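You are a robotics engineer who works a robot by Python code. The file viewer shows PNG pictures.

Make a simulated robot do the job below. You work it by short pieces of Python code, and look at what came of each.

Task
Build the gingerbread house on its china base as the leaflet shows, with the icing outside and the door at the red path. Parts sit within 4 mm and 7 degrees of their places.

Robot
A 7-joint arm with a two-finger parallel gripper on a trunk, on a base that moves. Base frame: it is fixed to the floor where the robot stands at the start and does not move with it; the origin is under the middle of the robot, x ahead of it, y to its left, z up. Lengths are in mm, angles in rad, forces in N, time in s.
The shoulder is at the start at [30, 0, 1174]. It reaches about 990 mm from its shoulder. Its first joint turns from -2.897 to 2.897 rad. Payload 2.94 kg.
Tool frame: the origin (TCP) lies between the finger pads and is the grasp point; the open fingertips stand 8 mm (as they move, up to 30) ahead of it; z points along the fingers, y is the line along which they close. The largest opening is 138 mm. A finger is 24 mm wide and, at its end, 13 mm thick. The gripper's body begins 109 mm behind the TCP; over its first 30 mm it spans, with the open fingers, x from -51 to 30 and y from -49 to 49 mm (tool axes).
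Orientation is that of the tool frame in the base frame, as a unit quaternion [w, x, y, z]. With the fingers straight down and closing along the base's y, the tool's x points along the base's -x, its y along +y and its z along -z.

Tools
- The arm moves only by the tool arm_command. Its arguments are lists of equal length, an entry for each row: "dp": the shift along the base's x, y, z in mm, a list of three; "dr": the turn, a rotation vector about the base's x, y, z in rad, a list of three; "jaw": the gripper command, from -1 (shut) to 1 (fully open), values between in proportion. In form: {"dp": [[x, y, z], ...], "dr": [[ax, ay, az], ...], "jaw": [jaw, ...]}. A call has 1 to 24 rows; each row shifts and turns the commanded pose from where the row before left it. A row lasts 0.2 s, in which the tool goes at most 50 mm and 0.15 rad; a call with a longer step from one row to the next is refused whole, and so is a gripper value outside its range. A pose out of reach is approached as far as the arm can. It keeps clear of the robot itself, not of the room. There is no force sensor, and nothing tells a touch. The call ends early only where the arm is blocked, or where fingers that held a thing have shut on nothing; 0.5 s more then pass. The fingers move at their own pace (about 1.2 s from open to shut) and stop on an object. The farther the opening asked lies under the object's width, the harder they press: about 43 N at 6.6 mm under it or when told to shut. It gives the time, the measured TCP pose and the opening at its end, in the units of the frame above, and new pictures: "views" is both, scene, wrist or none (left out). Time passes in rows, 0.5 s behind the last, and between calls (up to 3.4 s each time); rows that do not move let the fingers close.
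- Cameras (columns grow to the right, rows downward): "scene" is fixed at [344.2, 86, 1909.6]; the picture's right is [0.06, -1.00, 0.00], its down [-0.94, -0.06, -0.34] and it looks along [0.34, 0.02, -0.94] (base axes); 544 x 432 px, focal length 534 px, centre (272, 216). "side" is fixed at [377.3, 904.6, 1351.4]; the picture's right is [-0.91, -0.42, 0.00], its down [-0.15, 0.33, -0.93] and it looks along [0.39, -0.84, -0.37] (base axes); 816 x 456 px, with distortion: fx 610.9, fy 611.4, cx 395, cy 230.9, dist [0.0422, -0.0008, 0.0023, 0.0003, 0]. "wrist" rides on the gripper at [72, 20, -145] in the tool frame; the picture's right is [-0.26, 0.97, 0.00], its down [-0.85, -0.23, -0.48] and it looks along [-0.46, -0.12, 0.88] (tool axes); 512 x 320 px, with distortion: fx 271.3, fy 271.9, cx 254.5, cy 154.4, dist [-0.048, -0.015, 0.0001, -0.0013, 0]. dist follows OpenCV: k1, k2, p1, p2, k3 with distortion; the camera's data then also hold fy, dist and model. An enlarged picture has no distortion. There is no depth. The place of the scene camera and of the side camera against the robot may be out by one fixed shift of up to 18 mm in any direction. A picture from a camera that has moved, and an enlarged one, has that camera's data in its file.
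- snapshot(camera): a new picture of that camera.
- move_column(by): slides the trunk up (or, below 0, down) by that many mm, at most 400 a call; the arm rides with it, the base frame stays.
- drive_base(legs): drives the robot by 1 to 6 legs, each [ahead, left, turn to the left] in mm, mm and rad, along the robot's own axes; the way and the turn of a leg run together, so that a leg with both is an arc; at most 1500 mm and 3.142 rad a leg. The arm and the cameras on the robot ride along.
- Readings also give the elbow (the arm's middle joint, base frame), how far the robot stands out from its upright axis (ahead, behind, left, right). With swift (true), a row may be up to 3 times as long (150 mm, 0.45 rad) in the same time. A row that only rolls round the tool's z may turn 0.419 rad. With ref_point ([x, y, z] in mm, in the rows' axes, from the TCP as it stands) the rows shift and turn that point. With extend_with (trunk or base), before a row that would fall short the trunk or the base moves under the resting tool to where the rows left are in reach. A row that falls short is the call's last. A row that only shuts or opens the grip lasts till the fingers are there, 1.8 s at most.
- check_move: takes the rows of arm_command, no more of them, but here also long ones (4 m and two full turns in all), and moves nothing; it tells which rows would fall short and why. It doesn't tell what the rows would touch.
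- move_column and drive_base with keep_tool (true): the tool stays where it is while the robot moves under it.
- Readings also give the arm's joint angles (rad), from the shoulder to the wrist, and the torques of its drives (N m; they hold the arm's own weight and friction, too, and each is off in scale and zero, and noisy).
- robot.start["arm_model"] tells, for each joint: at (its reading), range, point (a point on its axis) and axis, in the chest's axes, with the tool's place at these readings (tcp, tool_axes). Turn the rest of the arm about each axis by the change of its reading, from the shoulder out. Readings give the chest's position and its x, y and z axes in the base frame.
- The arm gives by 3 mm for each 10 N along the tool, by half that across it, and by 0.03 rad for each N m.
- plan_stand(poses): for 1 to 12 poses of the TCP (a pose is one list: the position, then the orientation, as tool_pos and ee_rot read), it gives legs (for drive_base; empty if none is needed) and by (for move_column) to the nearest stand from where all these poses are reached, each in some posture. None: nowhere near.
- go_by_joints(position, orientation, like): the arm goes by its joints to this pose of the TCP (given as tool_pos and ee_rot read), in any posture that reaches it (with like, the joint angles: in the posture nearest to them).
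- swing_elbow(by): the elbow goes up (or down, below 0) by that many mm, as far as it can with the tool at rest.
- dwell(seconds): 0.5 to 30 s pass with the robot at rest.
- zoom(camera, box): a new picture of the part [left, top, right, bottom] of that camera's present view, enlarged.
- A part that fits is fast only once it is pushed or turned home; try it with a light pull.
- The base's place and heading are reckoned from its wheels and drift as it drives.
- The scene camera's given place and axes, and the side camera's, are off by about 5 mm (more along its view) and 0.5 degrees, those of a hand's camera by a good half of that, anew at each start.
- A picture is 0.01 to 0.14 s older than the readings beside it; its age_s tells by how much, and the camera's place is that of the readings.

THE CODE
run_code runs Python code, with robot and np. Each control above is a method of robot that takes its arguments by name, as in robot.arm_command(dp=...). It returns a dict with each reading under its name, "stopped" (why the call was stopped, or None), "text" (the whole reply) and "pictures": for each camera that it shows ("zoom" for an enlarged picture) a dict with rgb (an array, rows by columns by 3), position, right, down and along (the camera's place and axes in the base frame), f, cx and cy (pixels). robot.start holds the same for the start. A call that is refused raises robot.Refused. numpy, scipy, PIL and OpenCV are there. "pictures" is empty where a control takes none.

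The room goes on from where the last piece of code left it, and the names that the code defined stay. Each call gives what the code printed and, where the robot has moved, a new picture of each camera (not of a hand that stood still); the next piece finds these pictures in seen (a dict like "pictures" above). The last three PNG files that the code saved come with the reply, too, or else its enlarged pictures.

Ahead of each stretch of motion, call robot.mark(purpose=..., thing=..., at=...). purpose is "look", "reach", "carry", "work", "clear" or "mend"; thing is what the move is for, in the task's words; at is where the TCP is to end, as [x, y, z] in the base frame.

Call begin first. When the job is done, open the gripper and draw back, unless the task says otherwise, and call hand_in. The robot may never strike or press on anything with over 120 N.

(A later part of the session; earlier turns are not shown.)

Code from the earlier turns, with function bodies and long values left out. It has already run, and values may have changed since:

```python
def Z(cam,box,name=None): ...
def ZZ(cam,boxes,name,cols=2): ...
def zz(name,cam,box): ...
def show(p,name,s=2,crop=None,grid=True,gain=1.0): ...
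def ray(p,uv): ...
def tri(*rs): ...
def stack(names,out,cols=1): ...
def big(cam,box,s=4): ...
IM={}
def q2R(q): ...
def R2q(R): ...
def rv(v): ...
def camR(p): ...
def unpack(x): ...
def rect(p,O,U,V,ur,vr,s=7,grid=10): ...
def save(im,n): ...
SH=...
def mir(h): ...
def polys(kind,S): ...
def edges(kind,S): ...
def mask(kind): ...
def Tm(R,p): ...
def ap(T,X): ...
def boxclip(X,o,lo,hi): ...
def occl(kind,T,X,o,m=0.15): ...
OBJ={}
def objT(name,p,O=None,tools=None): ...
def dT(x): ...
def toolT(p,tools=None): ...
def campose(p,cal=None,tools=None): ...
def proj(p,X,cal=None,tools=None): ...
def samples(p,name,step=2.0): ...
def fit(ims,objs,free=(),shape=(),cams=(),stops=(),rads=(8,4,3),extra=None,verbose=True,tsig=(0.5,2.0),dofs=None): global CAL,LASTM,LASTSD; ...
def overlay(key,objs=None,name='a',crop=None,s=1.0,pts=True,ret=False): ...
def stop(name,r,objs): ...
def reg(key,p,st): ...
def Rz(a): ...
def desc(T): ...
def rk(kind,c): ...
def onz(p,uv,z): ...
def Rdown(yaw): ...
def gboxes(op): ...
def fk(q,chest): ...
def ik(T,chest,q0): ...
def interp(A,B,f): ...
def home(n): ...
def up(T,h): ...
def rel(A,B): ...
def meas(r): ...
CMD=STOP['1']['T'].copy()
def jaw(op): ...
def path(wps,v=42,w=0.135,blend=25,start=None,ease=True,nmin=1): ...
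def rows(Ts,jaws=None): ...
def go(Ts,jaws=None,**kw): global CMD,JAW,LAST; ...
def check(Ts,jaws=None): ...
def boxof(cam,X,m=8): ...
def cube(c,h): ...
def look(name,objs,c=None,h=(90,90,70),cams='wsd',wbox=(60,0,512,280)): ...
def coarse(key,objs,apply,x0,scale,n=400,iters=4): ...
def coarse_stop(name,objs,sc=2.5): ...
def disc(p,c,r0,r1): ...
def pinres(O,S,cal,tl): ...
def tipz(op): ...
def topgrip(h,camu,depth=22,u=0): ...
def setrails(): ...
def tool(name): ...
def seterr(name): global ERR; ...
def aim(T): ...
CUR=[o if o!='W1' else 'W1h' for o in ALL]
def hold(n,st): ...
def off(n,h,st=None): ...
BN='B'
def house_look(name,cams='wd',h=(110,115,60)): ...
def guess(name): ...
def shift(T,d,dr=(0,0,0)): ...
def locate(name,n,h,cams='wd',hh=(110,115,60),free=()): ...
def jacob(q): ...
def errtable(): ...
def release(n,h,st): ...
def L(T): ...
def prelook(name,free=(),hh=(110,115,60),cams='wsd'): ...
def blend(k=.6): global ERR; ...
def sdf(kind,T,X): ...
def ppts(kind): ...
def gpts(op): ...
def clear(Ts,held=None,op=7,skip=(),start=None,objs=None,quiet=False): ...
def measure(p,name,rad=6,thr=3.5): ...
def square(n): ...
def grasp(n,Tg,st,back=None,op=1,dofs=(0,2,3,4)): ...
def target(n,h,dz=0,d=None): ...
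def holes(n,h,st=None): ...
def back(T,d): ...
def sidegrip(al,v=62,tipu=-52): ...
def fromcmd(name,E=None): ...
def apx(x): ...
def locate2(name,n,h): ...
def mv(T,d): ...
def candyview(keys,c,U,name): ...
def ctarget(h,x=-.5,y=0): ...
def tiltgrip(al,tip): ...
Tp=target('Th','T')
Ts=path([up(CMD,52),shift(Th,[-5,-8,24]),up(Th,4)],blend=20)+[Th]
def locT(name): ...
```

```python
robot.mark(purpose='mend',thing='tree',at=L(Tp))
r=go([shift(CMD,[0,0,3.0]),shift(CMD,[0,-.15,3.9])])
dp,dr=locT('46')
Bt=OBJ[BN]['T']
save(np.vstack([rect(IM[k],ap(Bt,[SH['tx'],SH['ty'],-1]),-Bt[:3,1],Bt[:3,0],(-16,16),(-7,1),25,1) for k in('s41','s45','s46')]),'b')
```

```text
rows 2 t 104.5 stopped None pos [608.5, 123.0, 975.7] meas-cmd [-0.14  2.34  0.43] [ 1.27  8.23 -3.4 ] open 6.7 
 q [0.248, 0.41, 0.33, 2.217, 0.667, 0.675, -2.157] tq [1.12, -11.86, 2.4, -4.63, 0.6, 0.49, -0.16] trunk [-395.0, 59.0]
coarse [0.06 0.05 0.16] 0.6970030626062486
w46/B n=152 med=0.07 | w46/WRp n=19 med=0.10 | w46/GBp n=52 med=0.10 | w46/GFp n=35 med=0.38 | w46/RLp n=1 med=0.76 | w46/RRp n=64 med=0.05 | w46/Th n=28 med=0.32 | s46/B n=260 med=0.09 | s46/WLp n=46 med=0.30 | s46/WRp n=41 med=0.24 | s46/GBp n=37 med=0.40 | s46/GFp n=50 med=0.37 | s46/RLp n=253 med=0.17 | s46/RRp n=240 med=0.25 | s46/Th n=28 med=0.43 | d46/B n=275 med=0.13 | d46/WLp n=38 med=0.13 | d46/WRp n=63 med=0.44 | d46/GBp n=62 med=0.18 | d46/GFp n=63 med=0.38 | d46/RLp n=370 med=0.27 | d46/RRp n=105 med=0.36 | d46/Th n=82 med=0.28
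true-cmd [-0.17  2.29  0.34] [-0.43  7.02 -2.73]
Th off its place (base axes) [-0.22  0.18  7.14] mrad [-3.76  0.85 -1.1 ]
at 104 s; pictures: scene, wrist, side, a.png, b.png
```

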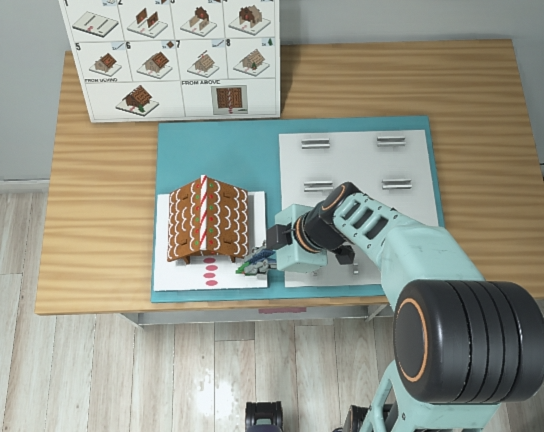

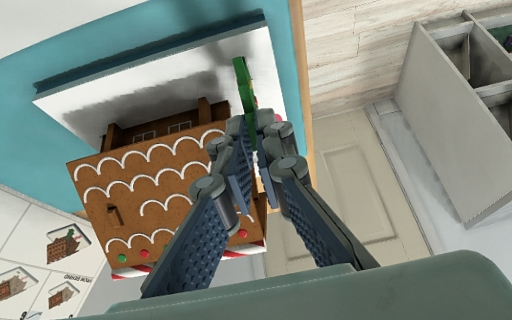

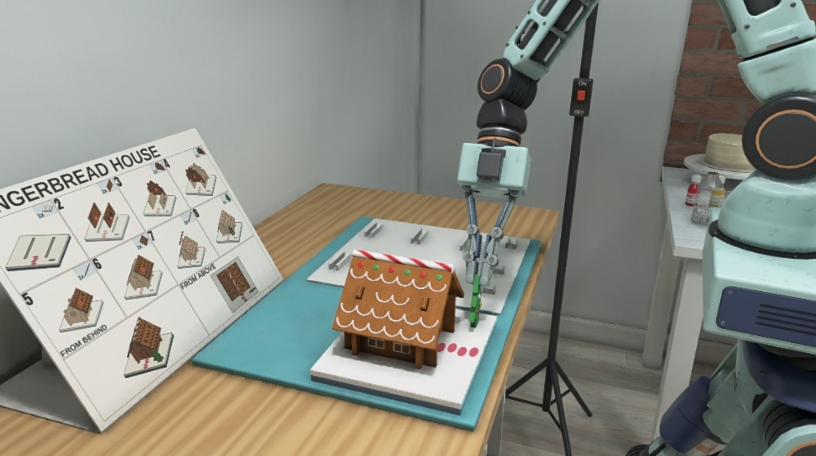

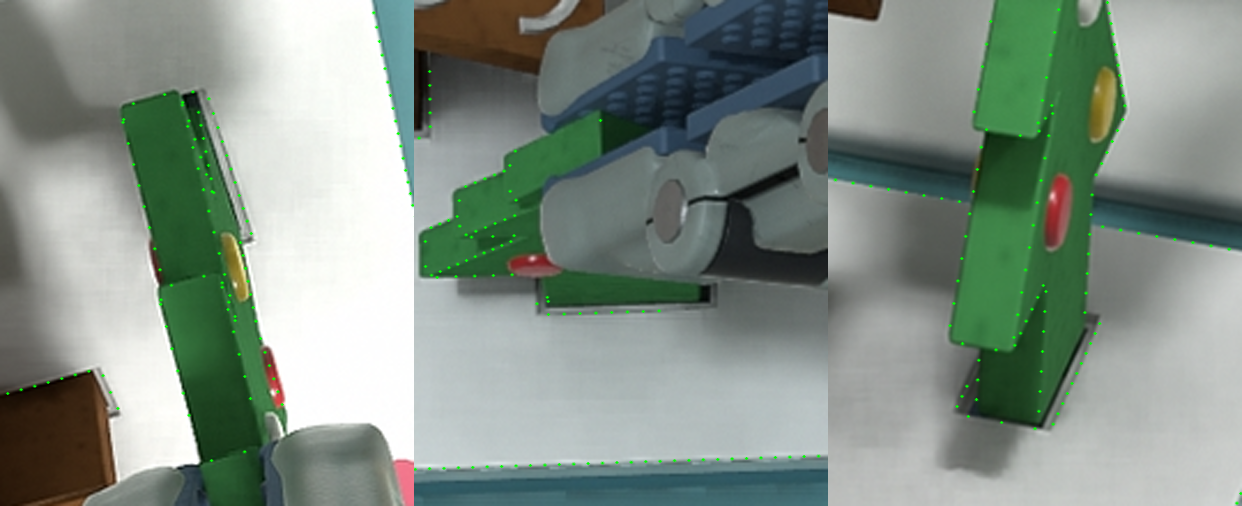

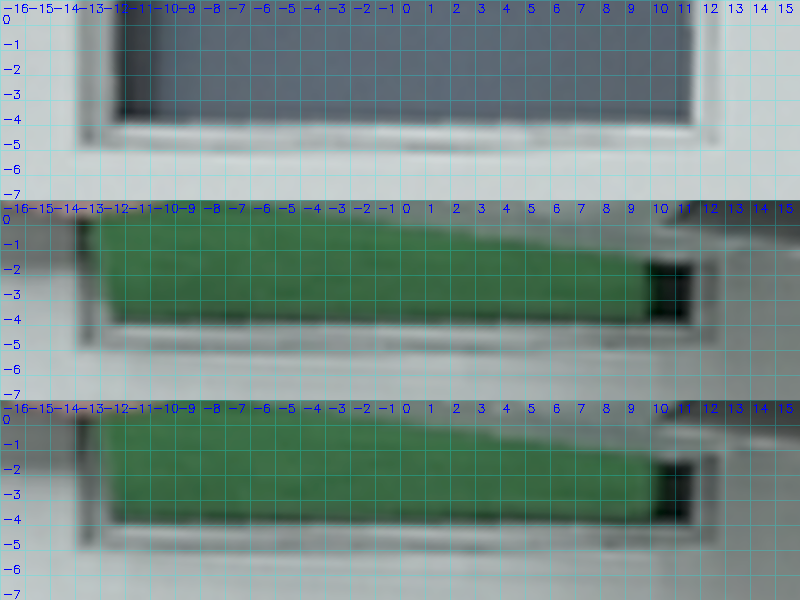

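```python
robot.mark(purpose='carry',thing='tree',at=L(Tp))
r=go([shift(CMD,[.15,-.85,0]),shift(CMD,[.15,-.85,-1.2]),shift(CMD,[.15,-.85,-3.5])])
dp,dr=locT('47')
save(np.vstack([rect(IM[k],ap(Bt,[SH['tx'],SH['ty'],-1]),-Bt[:3,1],Bt[:3,0],(-16,16),(-7,1),25,1) for k in('s46','s47')]),'b')
```

```text
rows 3 t 105.6 stopped None pos [610.7, 121.8, 971.5] meas-cmd [ 1.84  1.98 -0.27] [ 1.27  8.23 -3.4 ] open 6.7 
 q [0.251, 0.421, 0.33, 2.218, 0.668, 0.667, -2.168] tq [0.76, -11.49, 3.01, -5.06, 0.62, 0.54, -0.18] trunk [-395.0, 59.0]
coarse [-0.37  2.27 -0.46] 0.6751188484427084
w47/B n=149 med=0.06 | w47/WRp n=14 med=0.37 | w47/GBp n=52 med=0.15 | w47/GFp n=35 med=0.28 | w47/RLp n=1 med=0.73 | w47/RRp n=64 med=0.03 | w47/Th n=27 med=0.29 | s47/B n=261 med=0.10 | s47/WLp n=46 med=0.35 | s47/WRp n=41 med=0.24 | s47/GBp n=37 med=0.39 | s47/GFp n=50 med=0.36 | s47/RLp n=253 med=0.16 | s47/RRp n=245 med=0.26 | s47/Th n=25 med=0.42 | d47/B n=275 med=0.13 | d47/WLp n=38 med=0.15 | d47/WRp n=63 med=0.43 | d47/GBp n=62 med=0.18 | d47/GFp n=63 med=0.39 | d47/RLp n=370 med=0.27 | d47/RRp n=104 med=0.35 | d47/Th n=76 med=0.28
true-cmd [-0.28  1.81  0.3 ] [-0.59  7.52 -2.27]
Th off its place (base axes) [-0.11 -1.3   3.65] mrad [-5.42 -0.46 -2.75]
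at 106 s; pictures: scene, wrist, side, a.png, b.png
```

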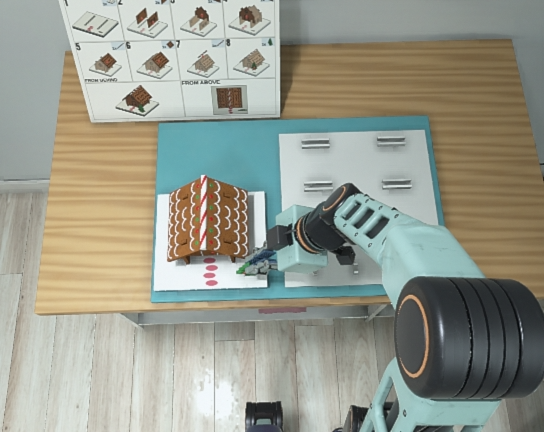

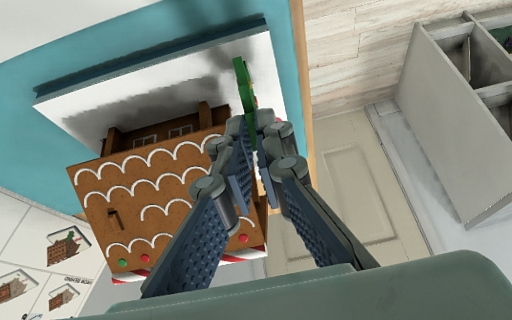

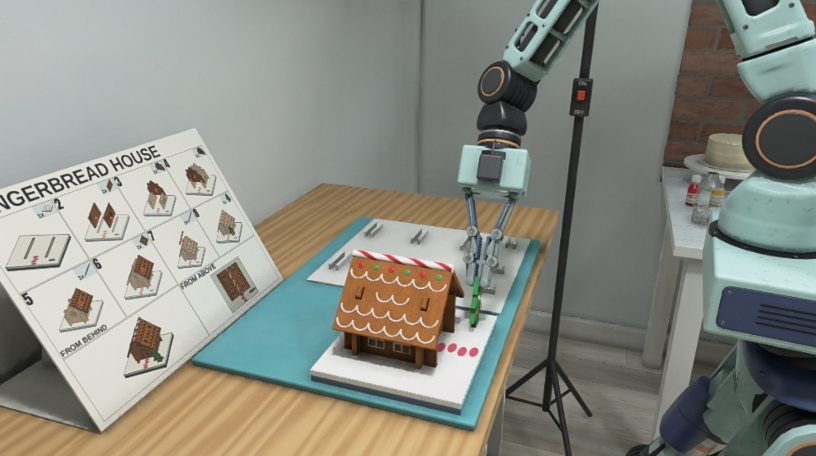

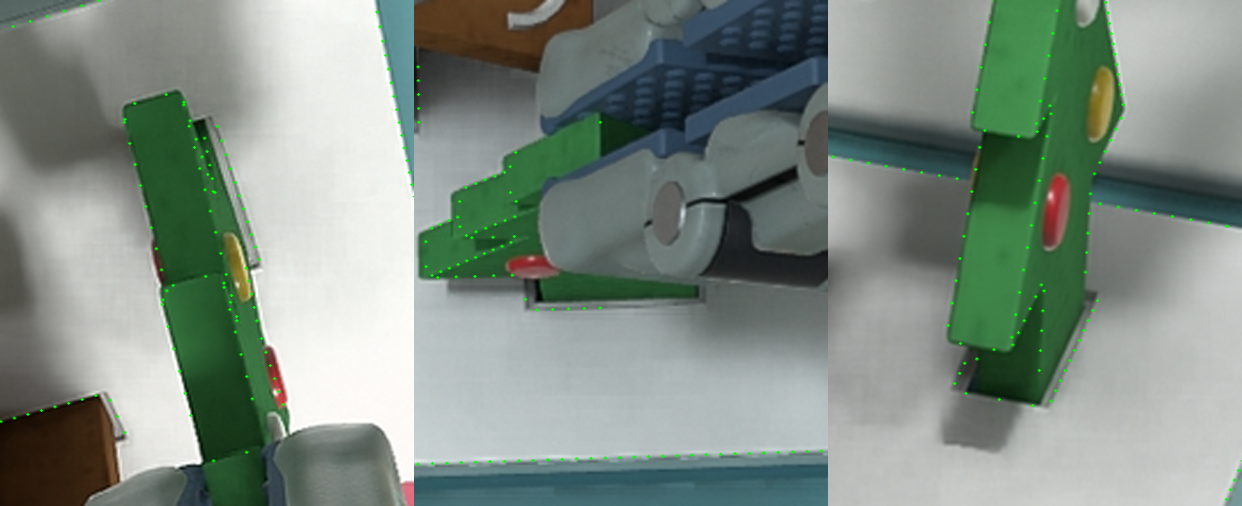

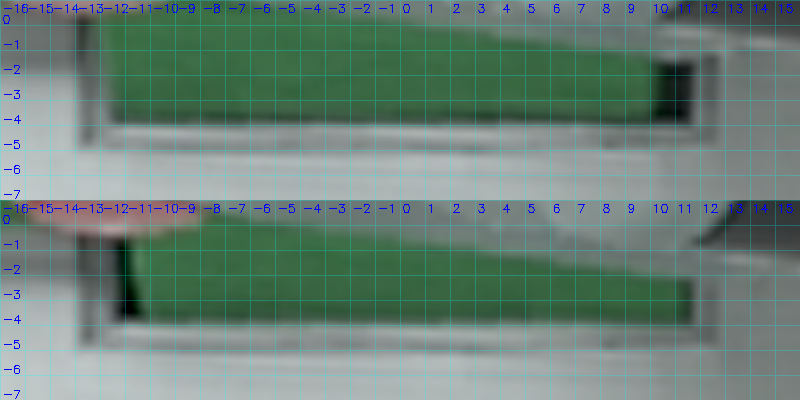

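```python
T1=shift(CMD,[0,.3,-3.8]);Tt=shift(tool('47'),[0,.3,-3.8])
clear([Tt,back(Tt,15),back(Tt,40)],op=20,start=Tt,objs=[o for o in CUR if o!='Th'])
r=go([shift(CMD,[0,.3,-2.2]),T1])
Te=back(T1,130)
robot.mark(purpose='clear',thing='tree',at=L(Te))
r=go([T1,back(T1,12),back(T1,36),back(T1,76),back(T1,112),Te],jaw(20))
release('Th','T','47')
PL=['WLp','WRp','GBp','GFp','RLp','RRp','Tp']
house_look('48','wsd',(110,115,85));coarse_stop('48',CUR,1.2)
B0=OBJ['B']['T'].copy()
fit(['w48','s48','d48'],CUR,free=['B','RLp','RRp','Tp','GFp','GBp','WRp','WLp'],stops=['48'],rads=(6,4,3),dofs={n:[0,1,2] for n in PL[:4]});[off(n,n[:-1]) for n in PL];print('base moved',rel(B0,OBJ['B']['T']))
overlay('s48',name='a',s=.9,objs=[]);overlay('d48',name='b',s=.7,objs=[]);candyview(['s48','d48'],ap(Bt,[0,0,119.3]),-Bt[:3,0],'c')
```

```text
[609, 122, 968] g3RRp
[609, 114, 981] g7RRp
[611, 102, 1003] g24RRp
rows 2 t 106.4 stopped None pos [608.5, 121.2, 967.7] meas-cmd [-0.33  1.08 -0.27] [ 1.27  8.23 -3.4 ] open 6.7 
 q [0.251, 0.429, 0.332, 2.218, 0.672, 0.658, -2.173] tq [0.73, -12.1, 2.26, -5.12, 0.45, 0.59, -0.13] trunk [-395.0, 59.0]
rows 6 t 108.3 stopped None pos [616.2, 55.8, 1081.8] meas-cmd [1.03 0.42 1.27] [ 2.7   6.93 -3.79] open 20.1 
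 q [0.363, 0.192, 0.257, 2.107, 0.546, 1.04, -2.094] tq [0.64, -10.11, 1.71, -6.89, 0.6, 0.57, -0.17] trunk [-395.0, 59.0]
coarse [-1.04  0.64  0.87] 0.7037759676074827
w48/B n=201 med=0.08 | w48/WRp n=7 med=0.43 | w48/GBp n=44 med=0.08 | w48/GFp n=28 med=0.22 | w48/RLp n=14 med=0.34 | w48/RRp n=129 med=0.13 | w48/Tp n=34 med=0.13 | s48/B n=331 med=0.08 | s48/WLp n=45 med=0.28 | s48/WRp n=41 med=0.25 | s48/GBp n=38 med=0.41 | s48/GFp n=38 med=0.58 | s48/RLp n=257 med=0.18 | s48/RRp n=265 med=0.21 | s48/Tp n=92 med=0.44 | d48/B n=278 med=0.06 | d48/WLp n=38 med=0.09 | d48/WRp n=63 med=0.41 | d48/GBp n=61 med=0.15 | d48/GFp n=63 med=0.15 | d48/RLp n=371 med=0.22 | d48/RRp n=103 med=0.22 | d48/Tp n=100 med=0.26
WLp off its place (base axes) [-0.23 -0.19 -0.76] mrad [ 1.19 -3.09  5.04]
WRp off its place (base axes) [-0.24  0.28  0.49] mrad [-2.43 -1.2   0.96]
GBp off its place (base axes) [-0.8   0.01  0.67] mrad [-0.62 -0.39  0.4 ]
GFp off its place (base axes) [-0.32  0.23  0.58] mrad [ 2.85 -1.97 -0.32]
RLp off its place (base axes) [-1.26  0.61  0.36] mrad [-3.88  0.03 -1.05]
RRp off its place (base axes) [-0.84 -0.61  0.28] mrad [-0.53 -0.71 -0.65]
Tp off its place (base axes) [ 0.17 -0.88 -0.21] mrad [-6.25 -2.51 -1.63]
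base moved (array([-0.04,  0.01,  0.03]), array([0., 0., 0.]))
s48 [ 0.09 -0.99 -0.12]
d48 [ 0.04 -0.44  0.9 ]
at 108 s; pictures: scene, wrist, side, a.png, b.png, c.png
```

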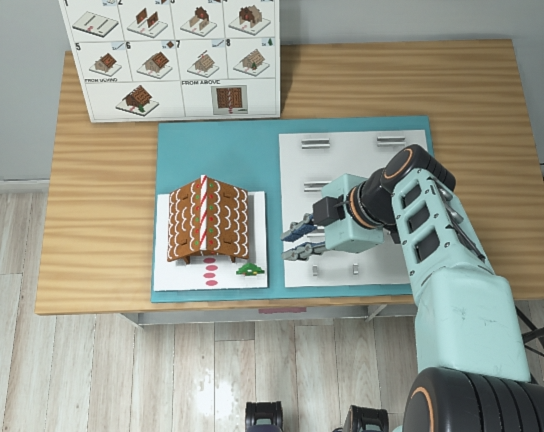

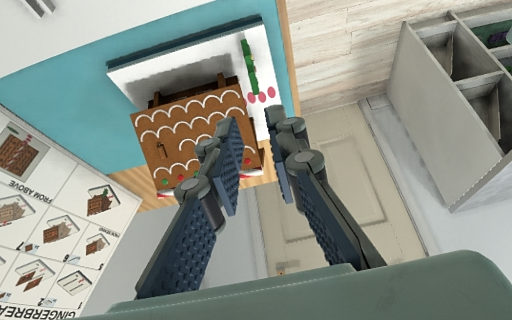

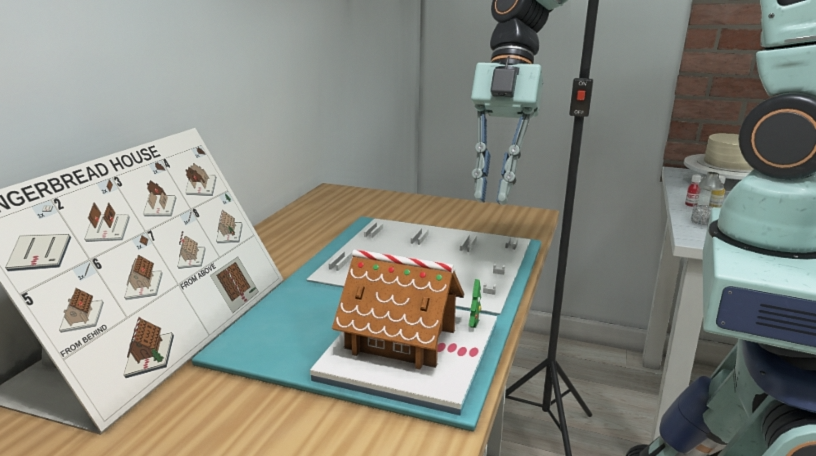

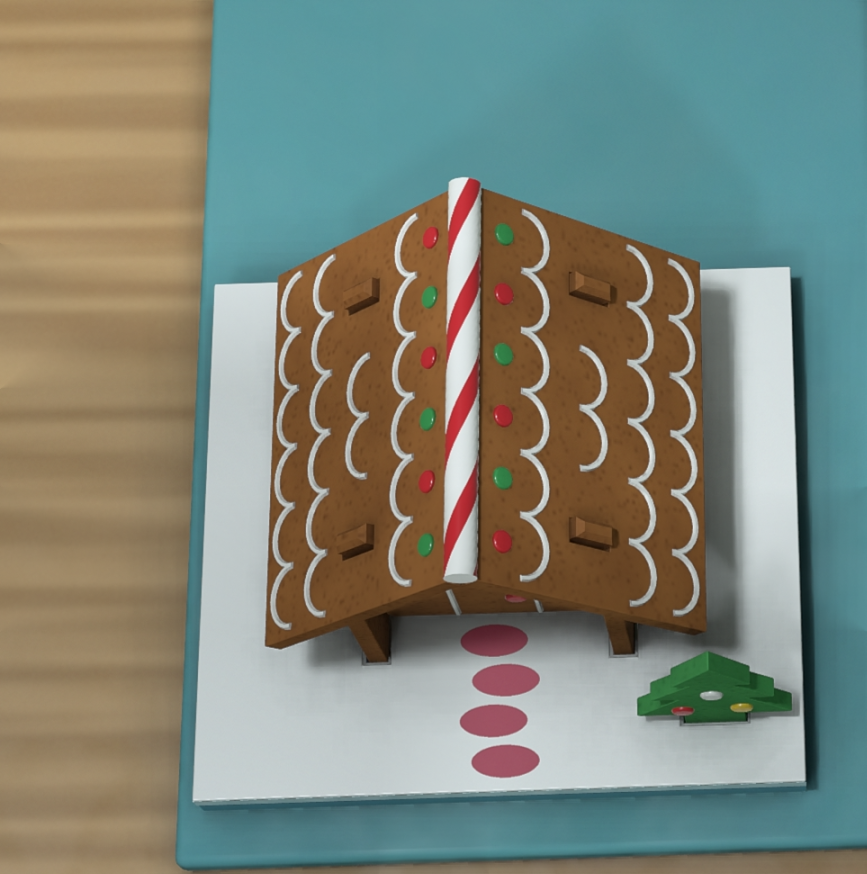

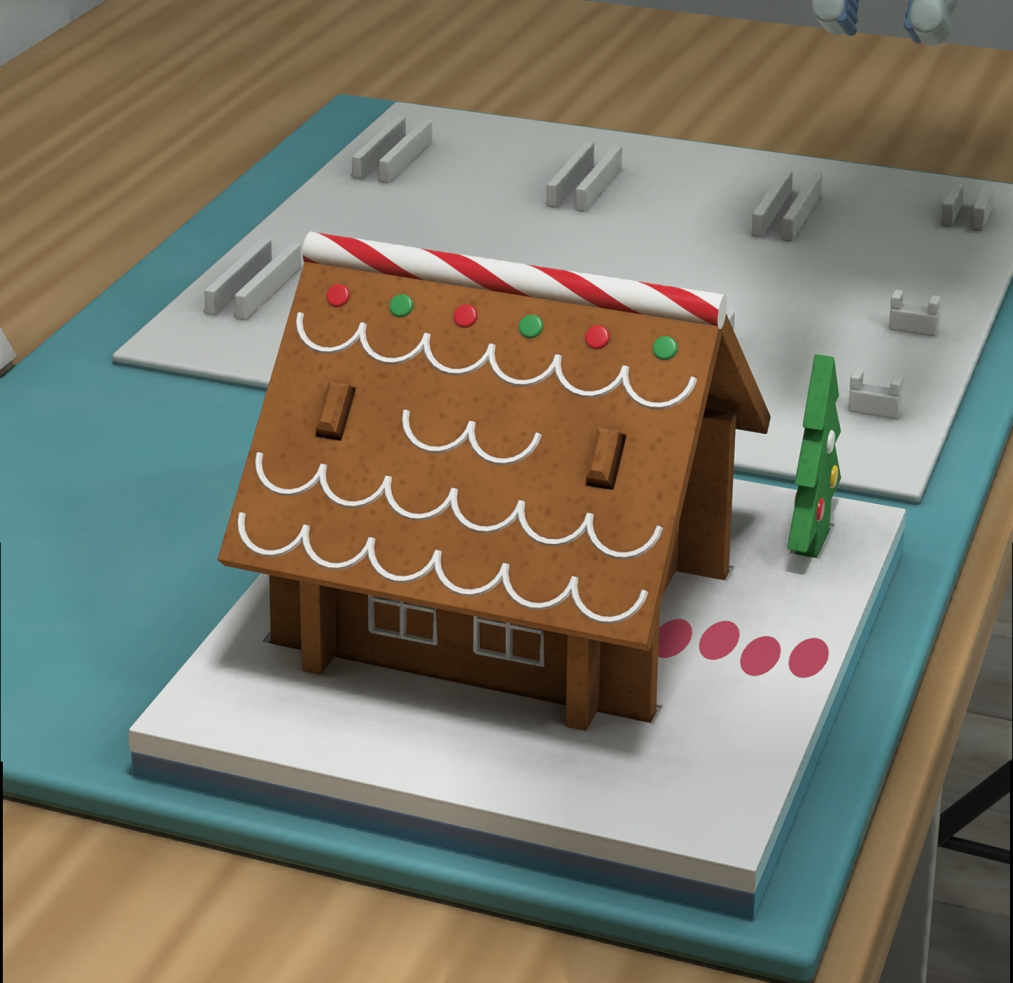

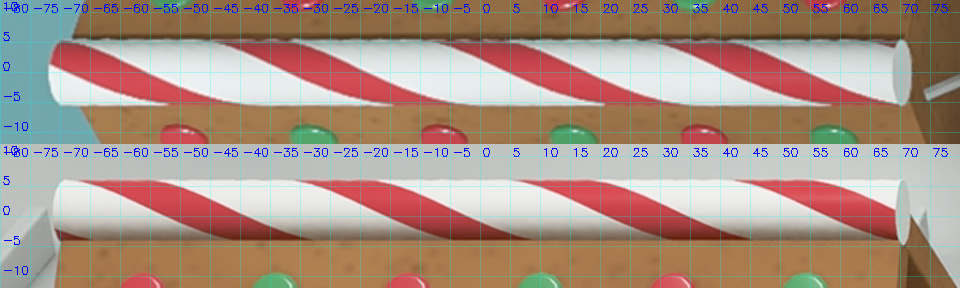

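```python
Te=back(CMD,45)
robot.mark(purpose='clear',thing='gingerbread house',at=L(Te))
r=go([back(CMD,d) for d in(7,16,25,34,41,45)],1.0)
house_look('49','sd',(110,115,85))
fit(['s49','d49'],CUR,free=['RLp','RRp','Tp'],rads=(4,3),verbose=False);[off(n,n[:-1]) for n in PL[-3:]]
overlay('d49',name='b',s=.5,objs=[])
```

```text
rows 6 t 109.9 stopped None pos [616.5, 34.5, 1119.7] meas-cmd [-0.86  1.53  0.21] [ 1.05  5.12 -2.83] open 137.6 
 q [0.398, 0.141, 0.23, 2.042, 0.518, 1.168, -2.084] tq [0.67, -9.58, 1.37, -7.28, 0.66, 0.59, -0.12] trunk [-395.0, 59.0]
RLp off its place (base axes) [-1.26  0.61  0.37] mrad [-3.86  0.09 -1.19]
RRp off its place (base axes) [-0.83 -0.59  0.3 ] mrad [-0.5  -0.99 -0.45]
Tp off its place (base axes) [ 0.14 -0.78 -0.18] mrad [-5.29 -2.18 -1.49]
at 110 s; pictures: scene, wrist, side, b.png
```

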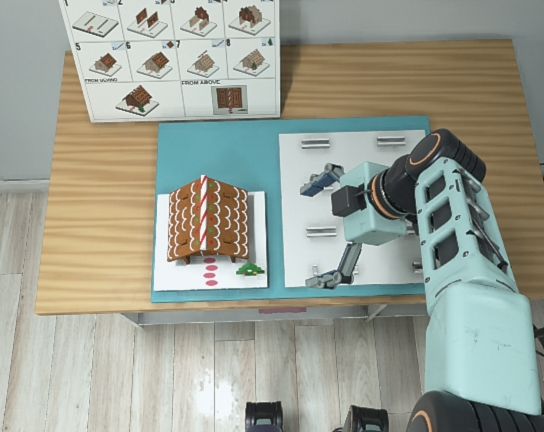

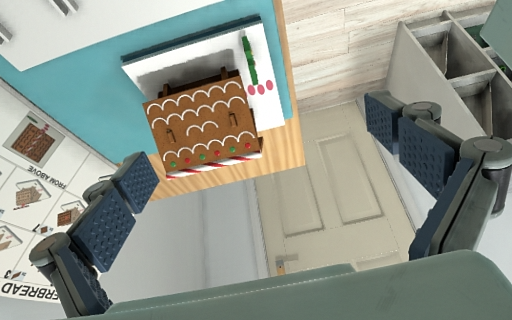

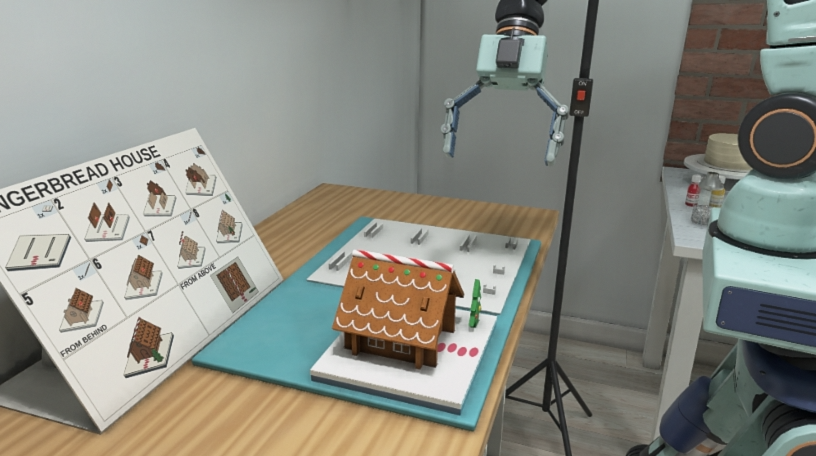

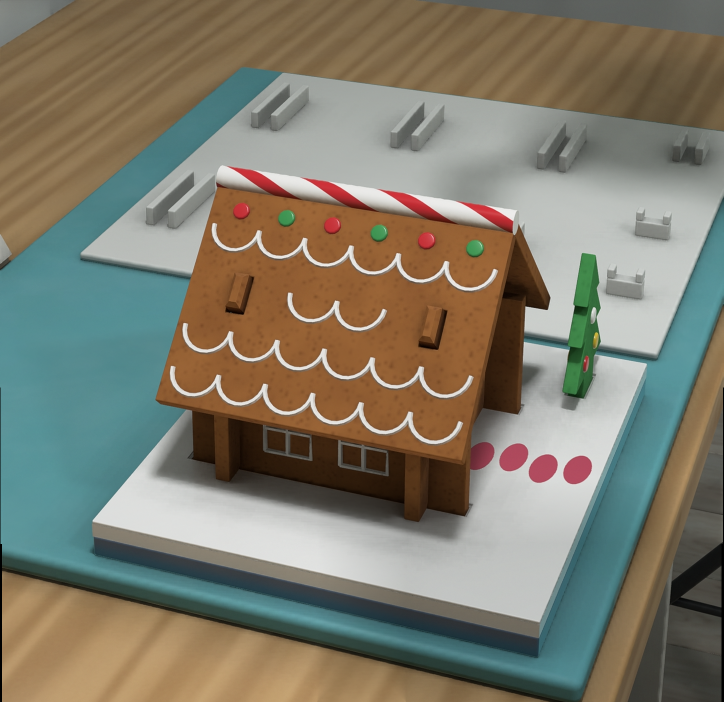

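Request:
hand_in()

```text
Handed in.
```

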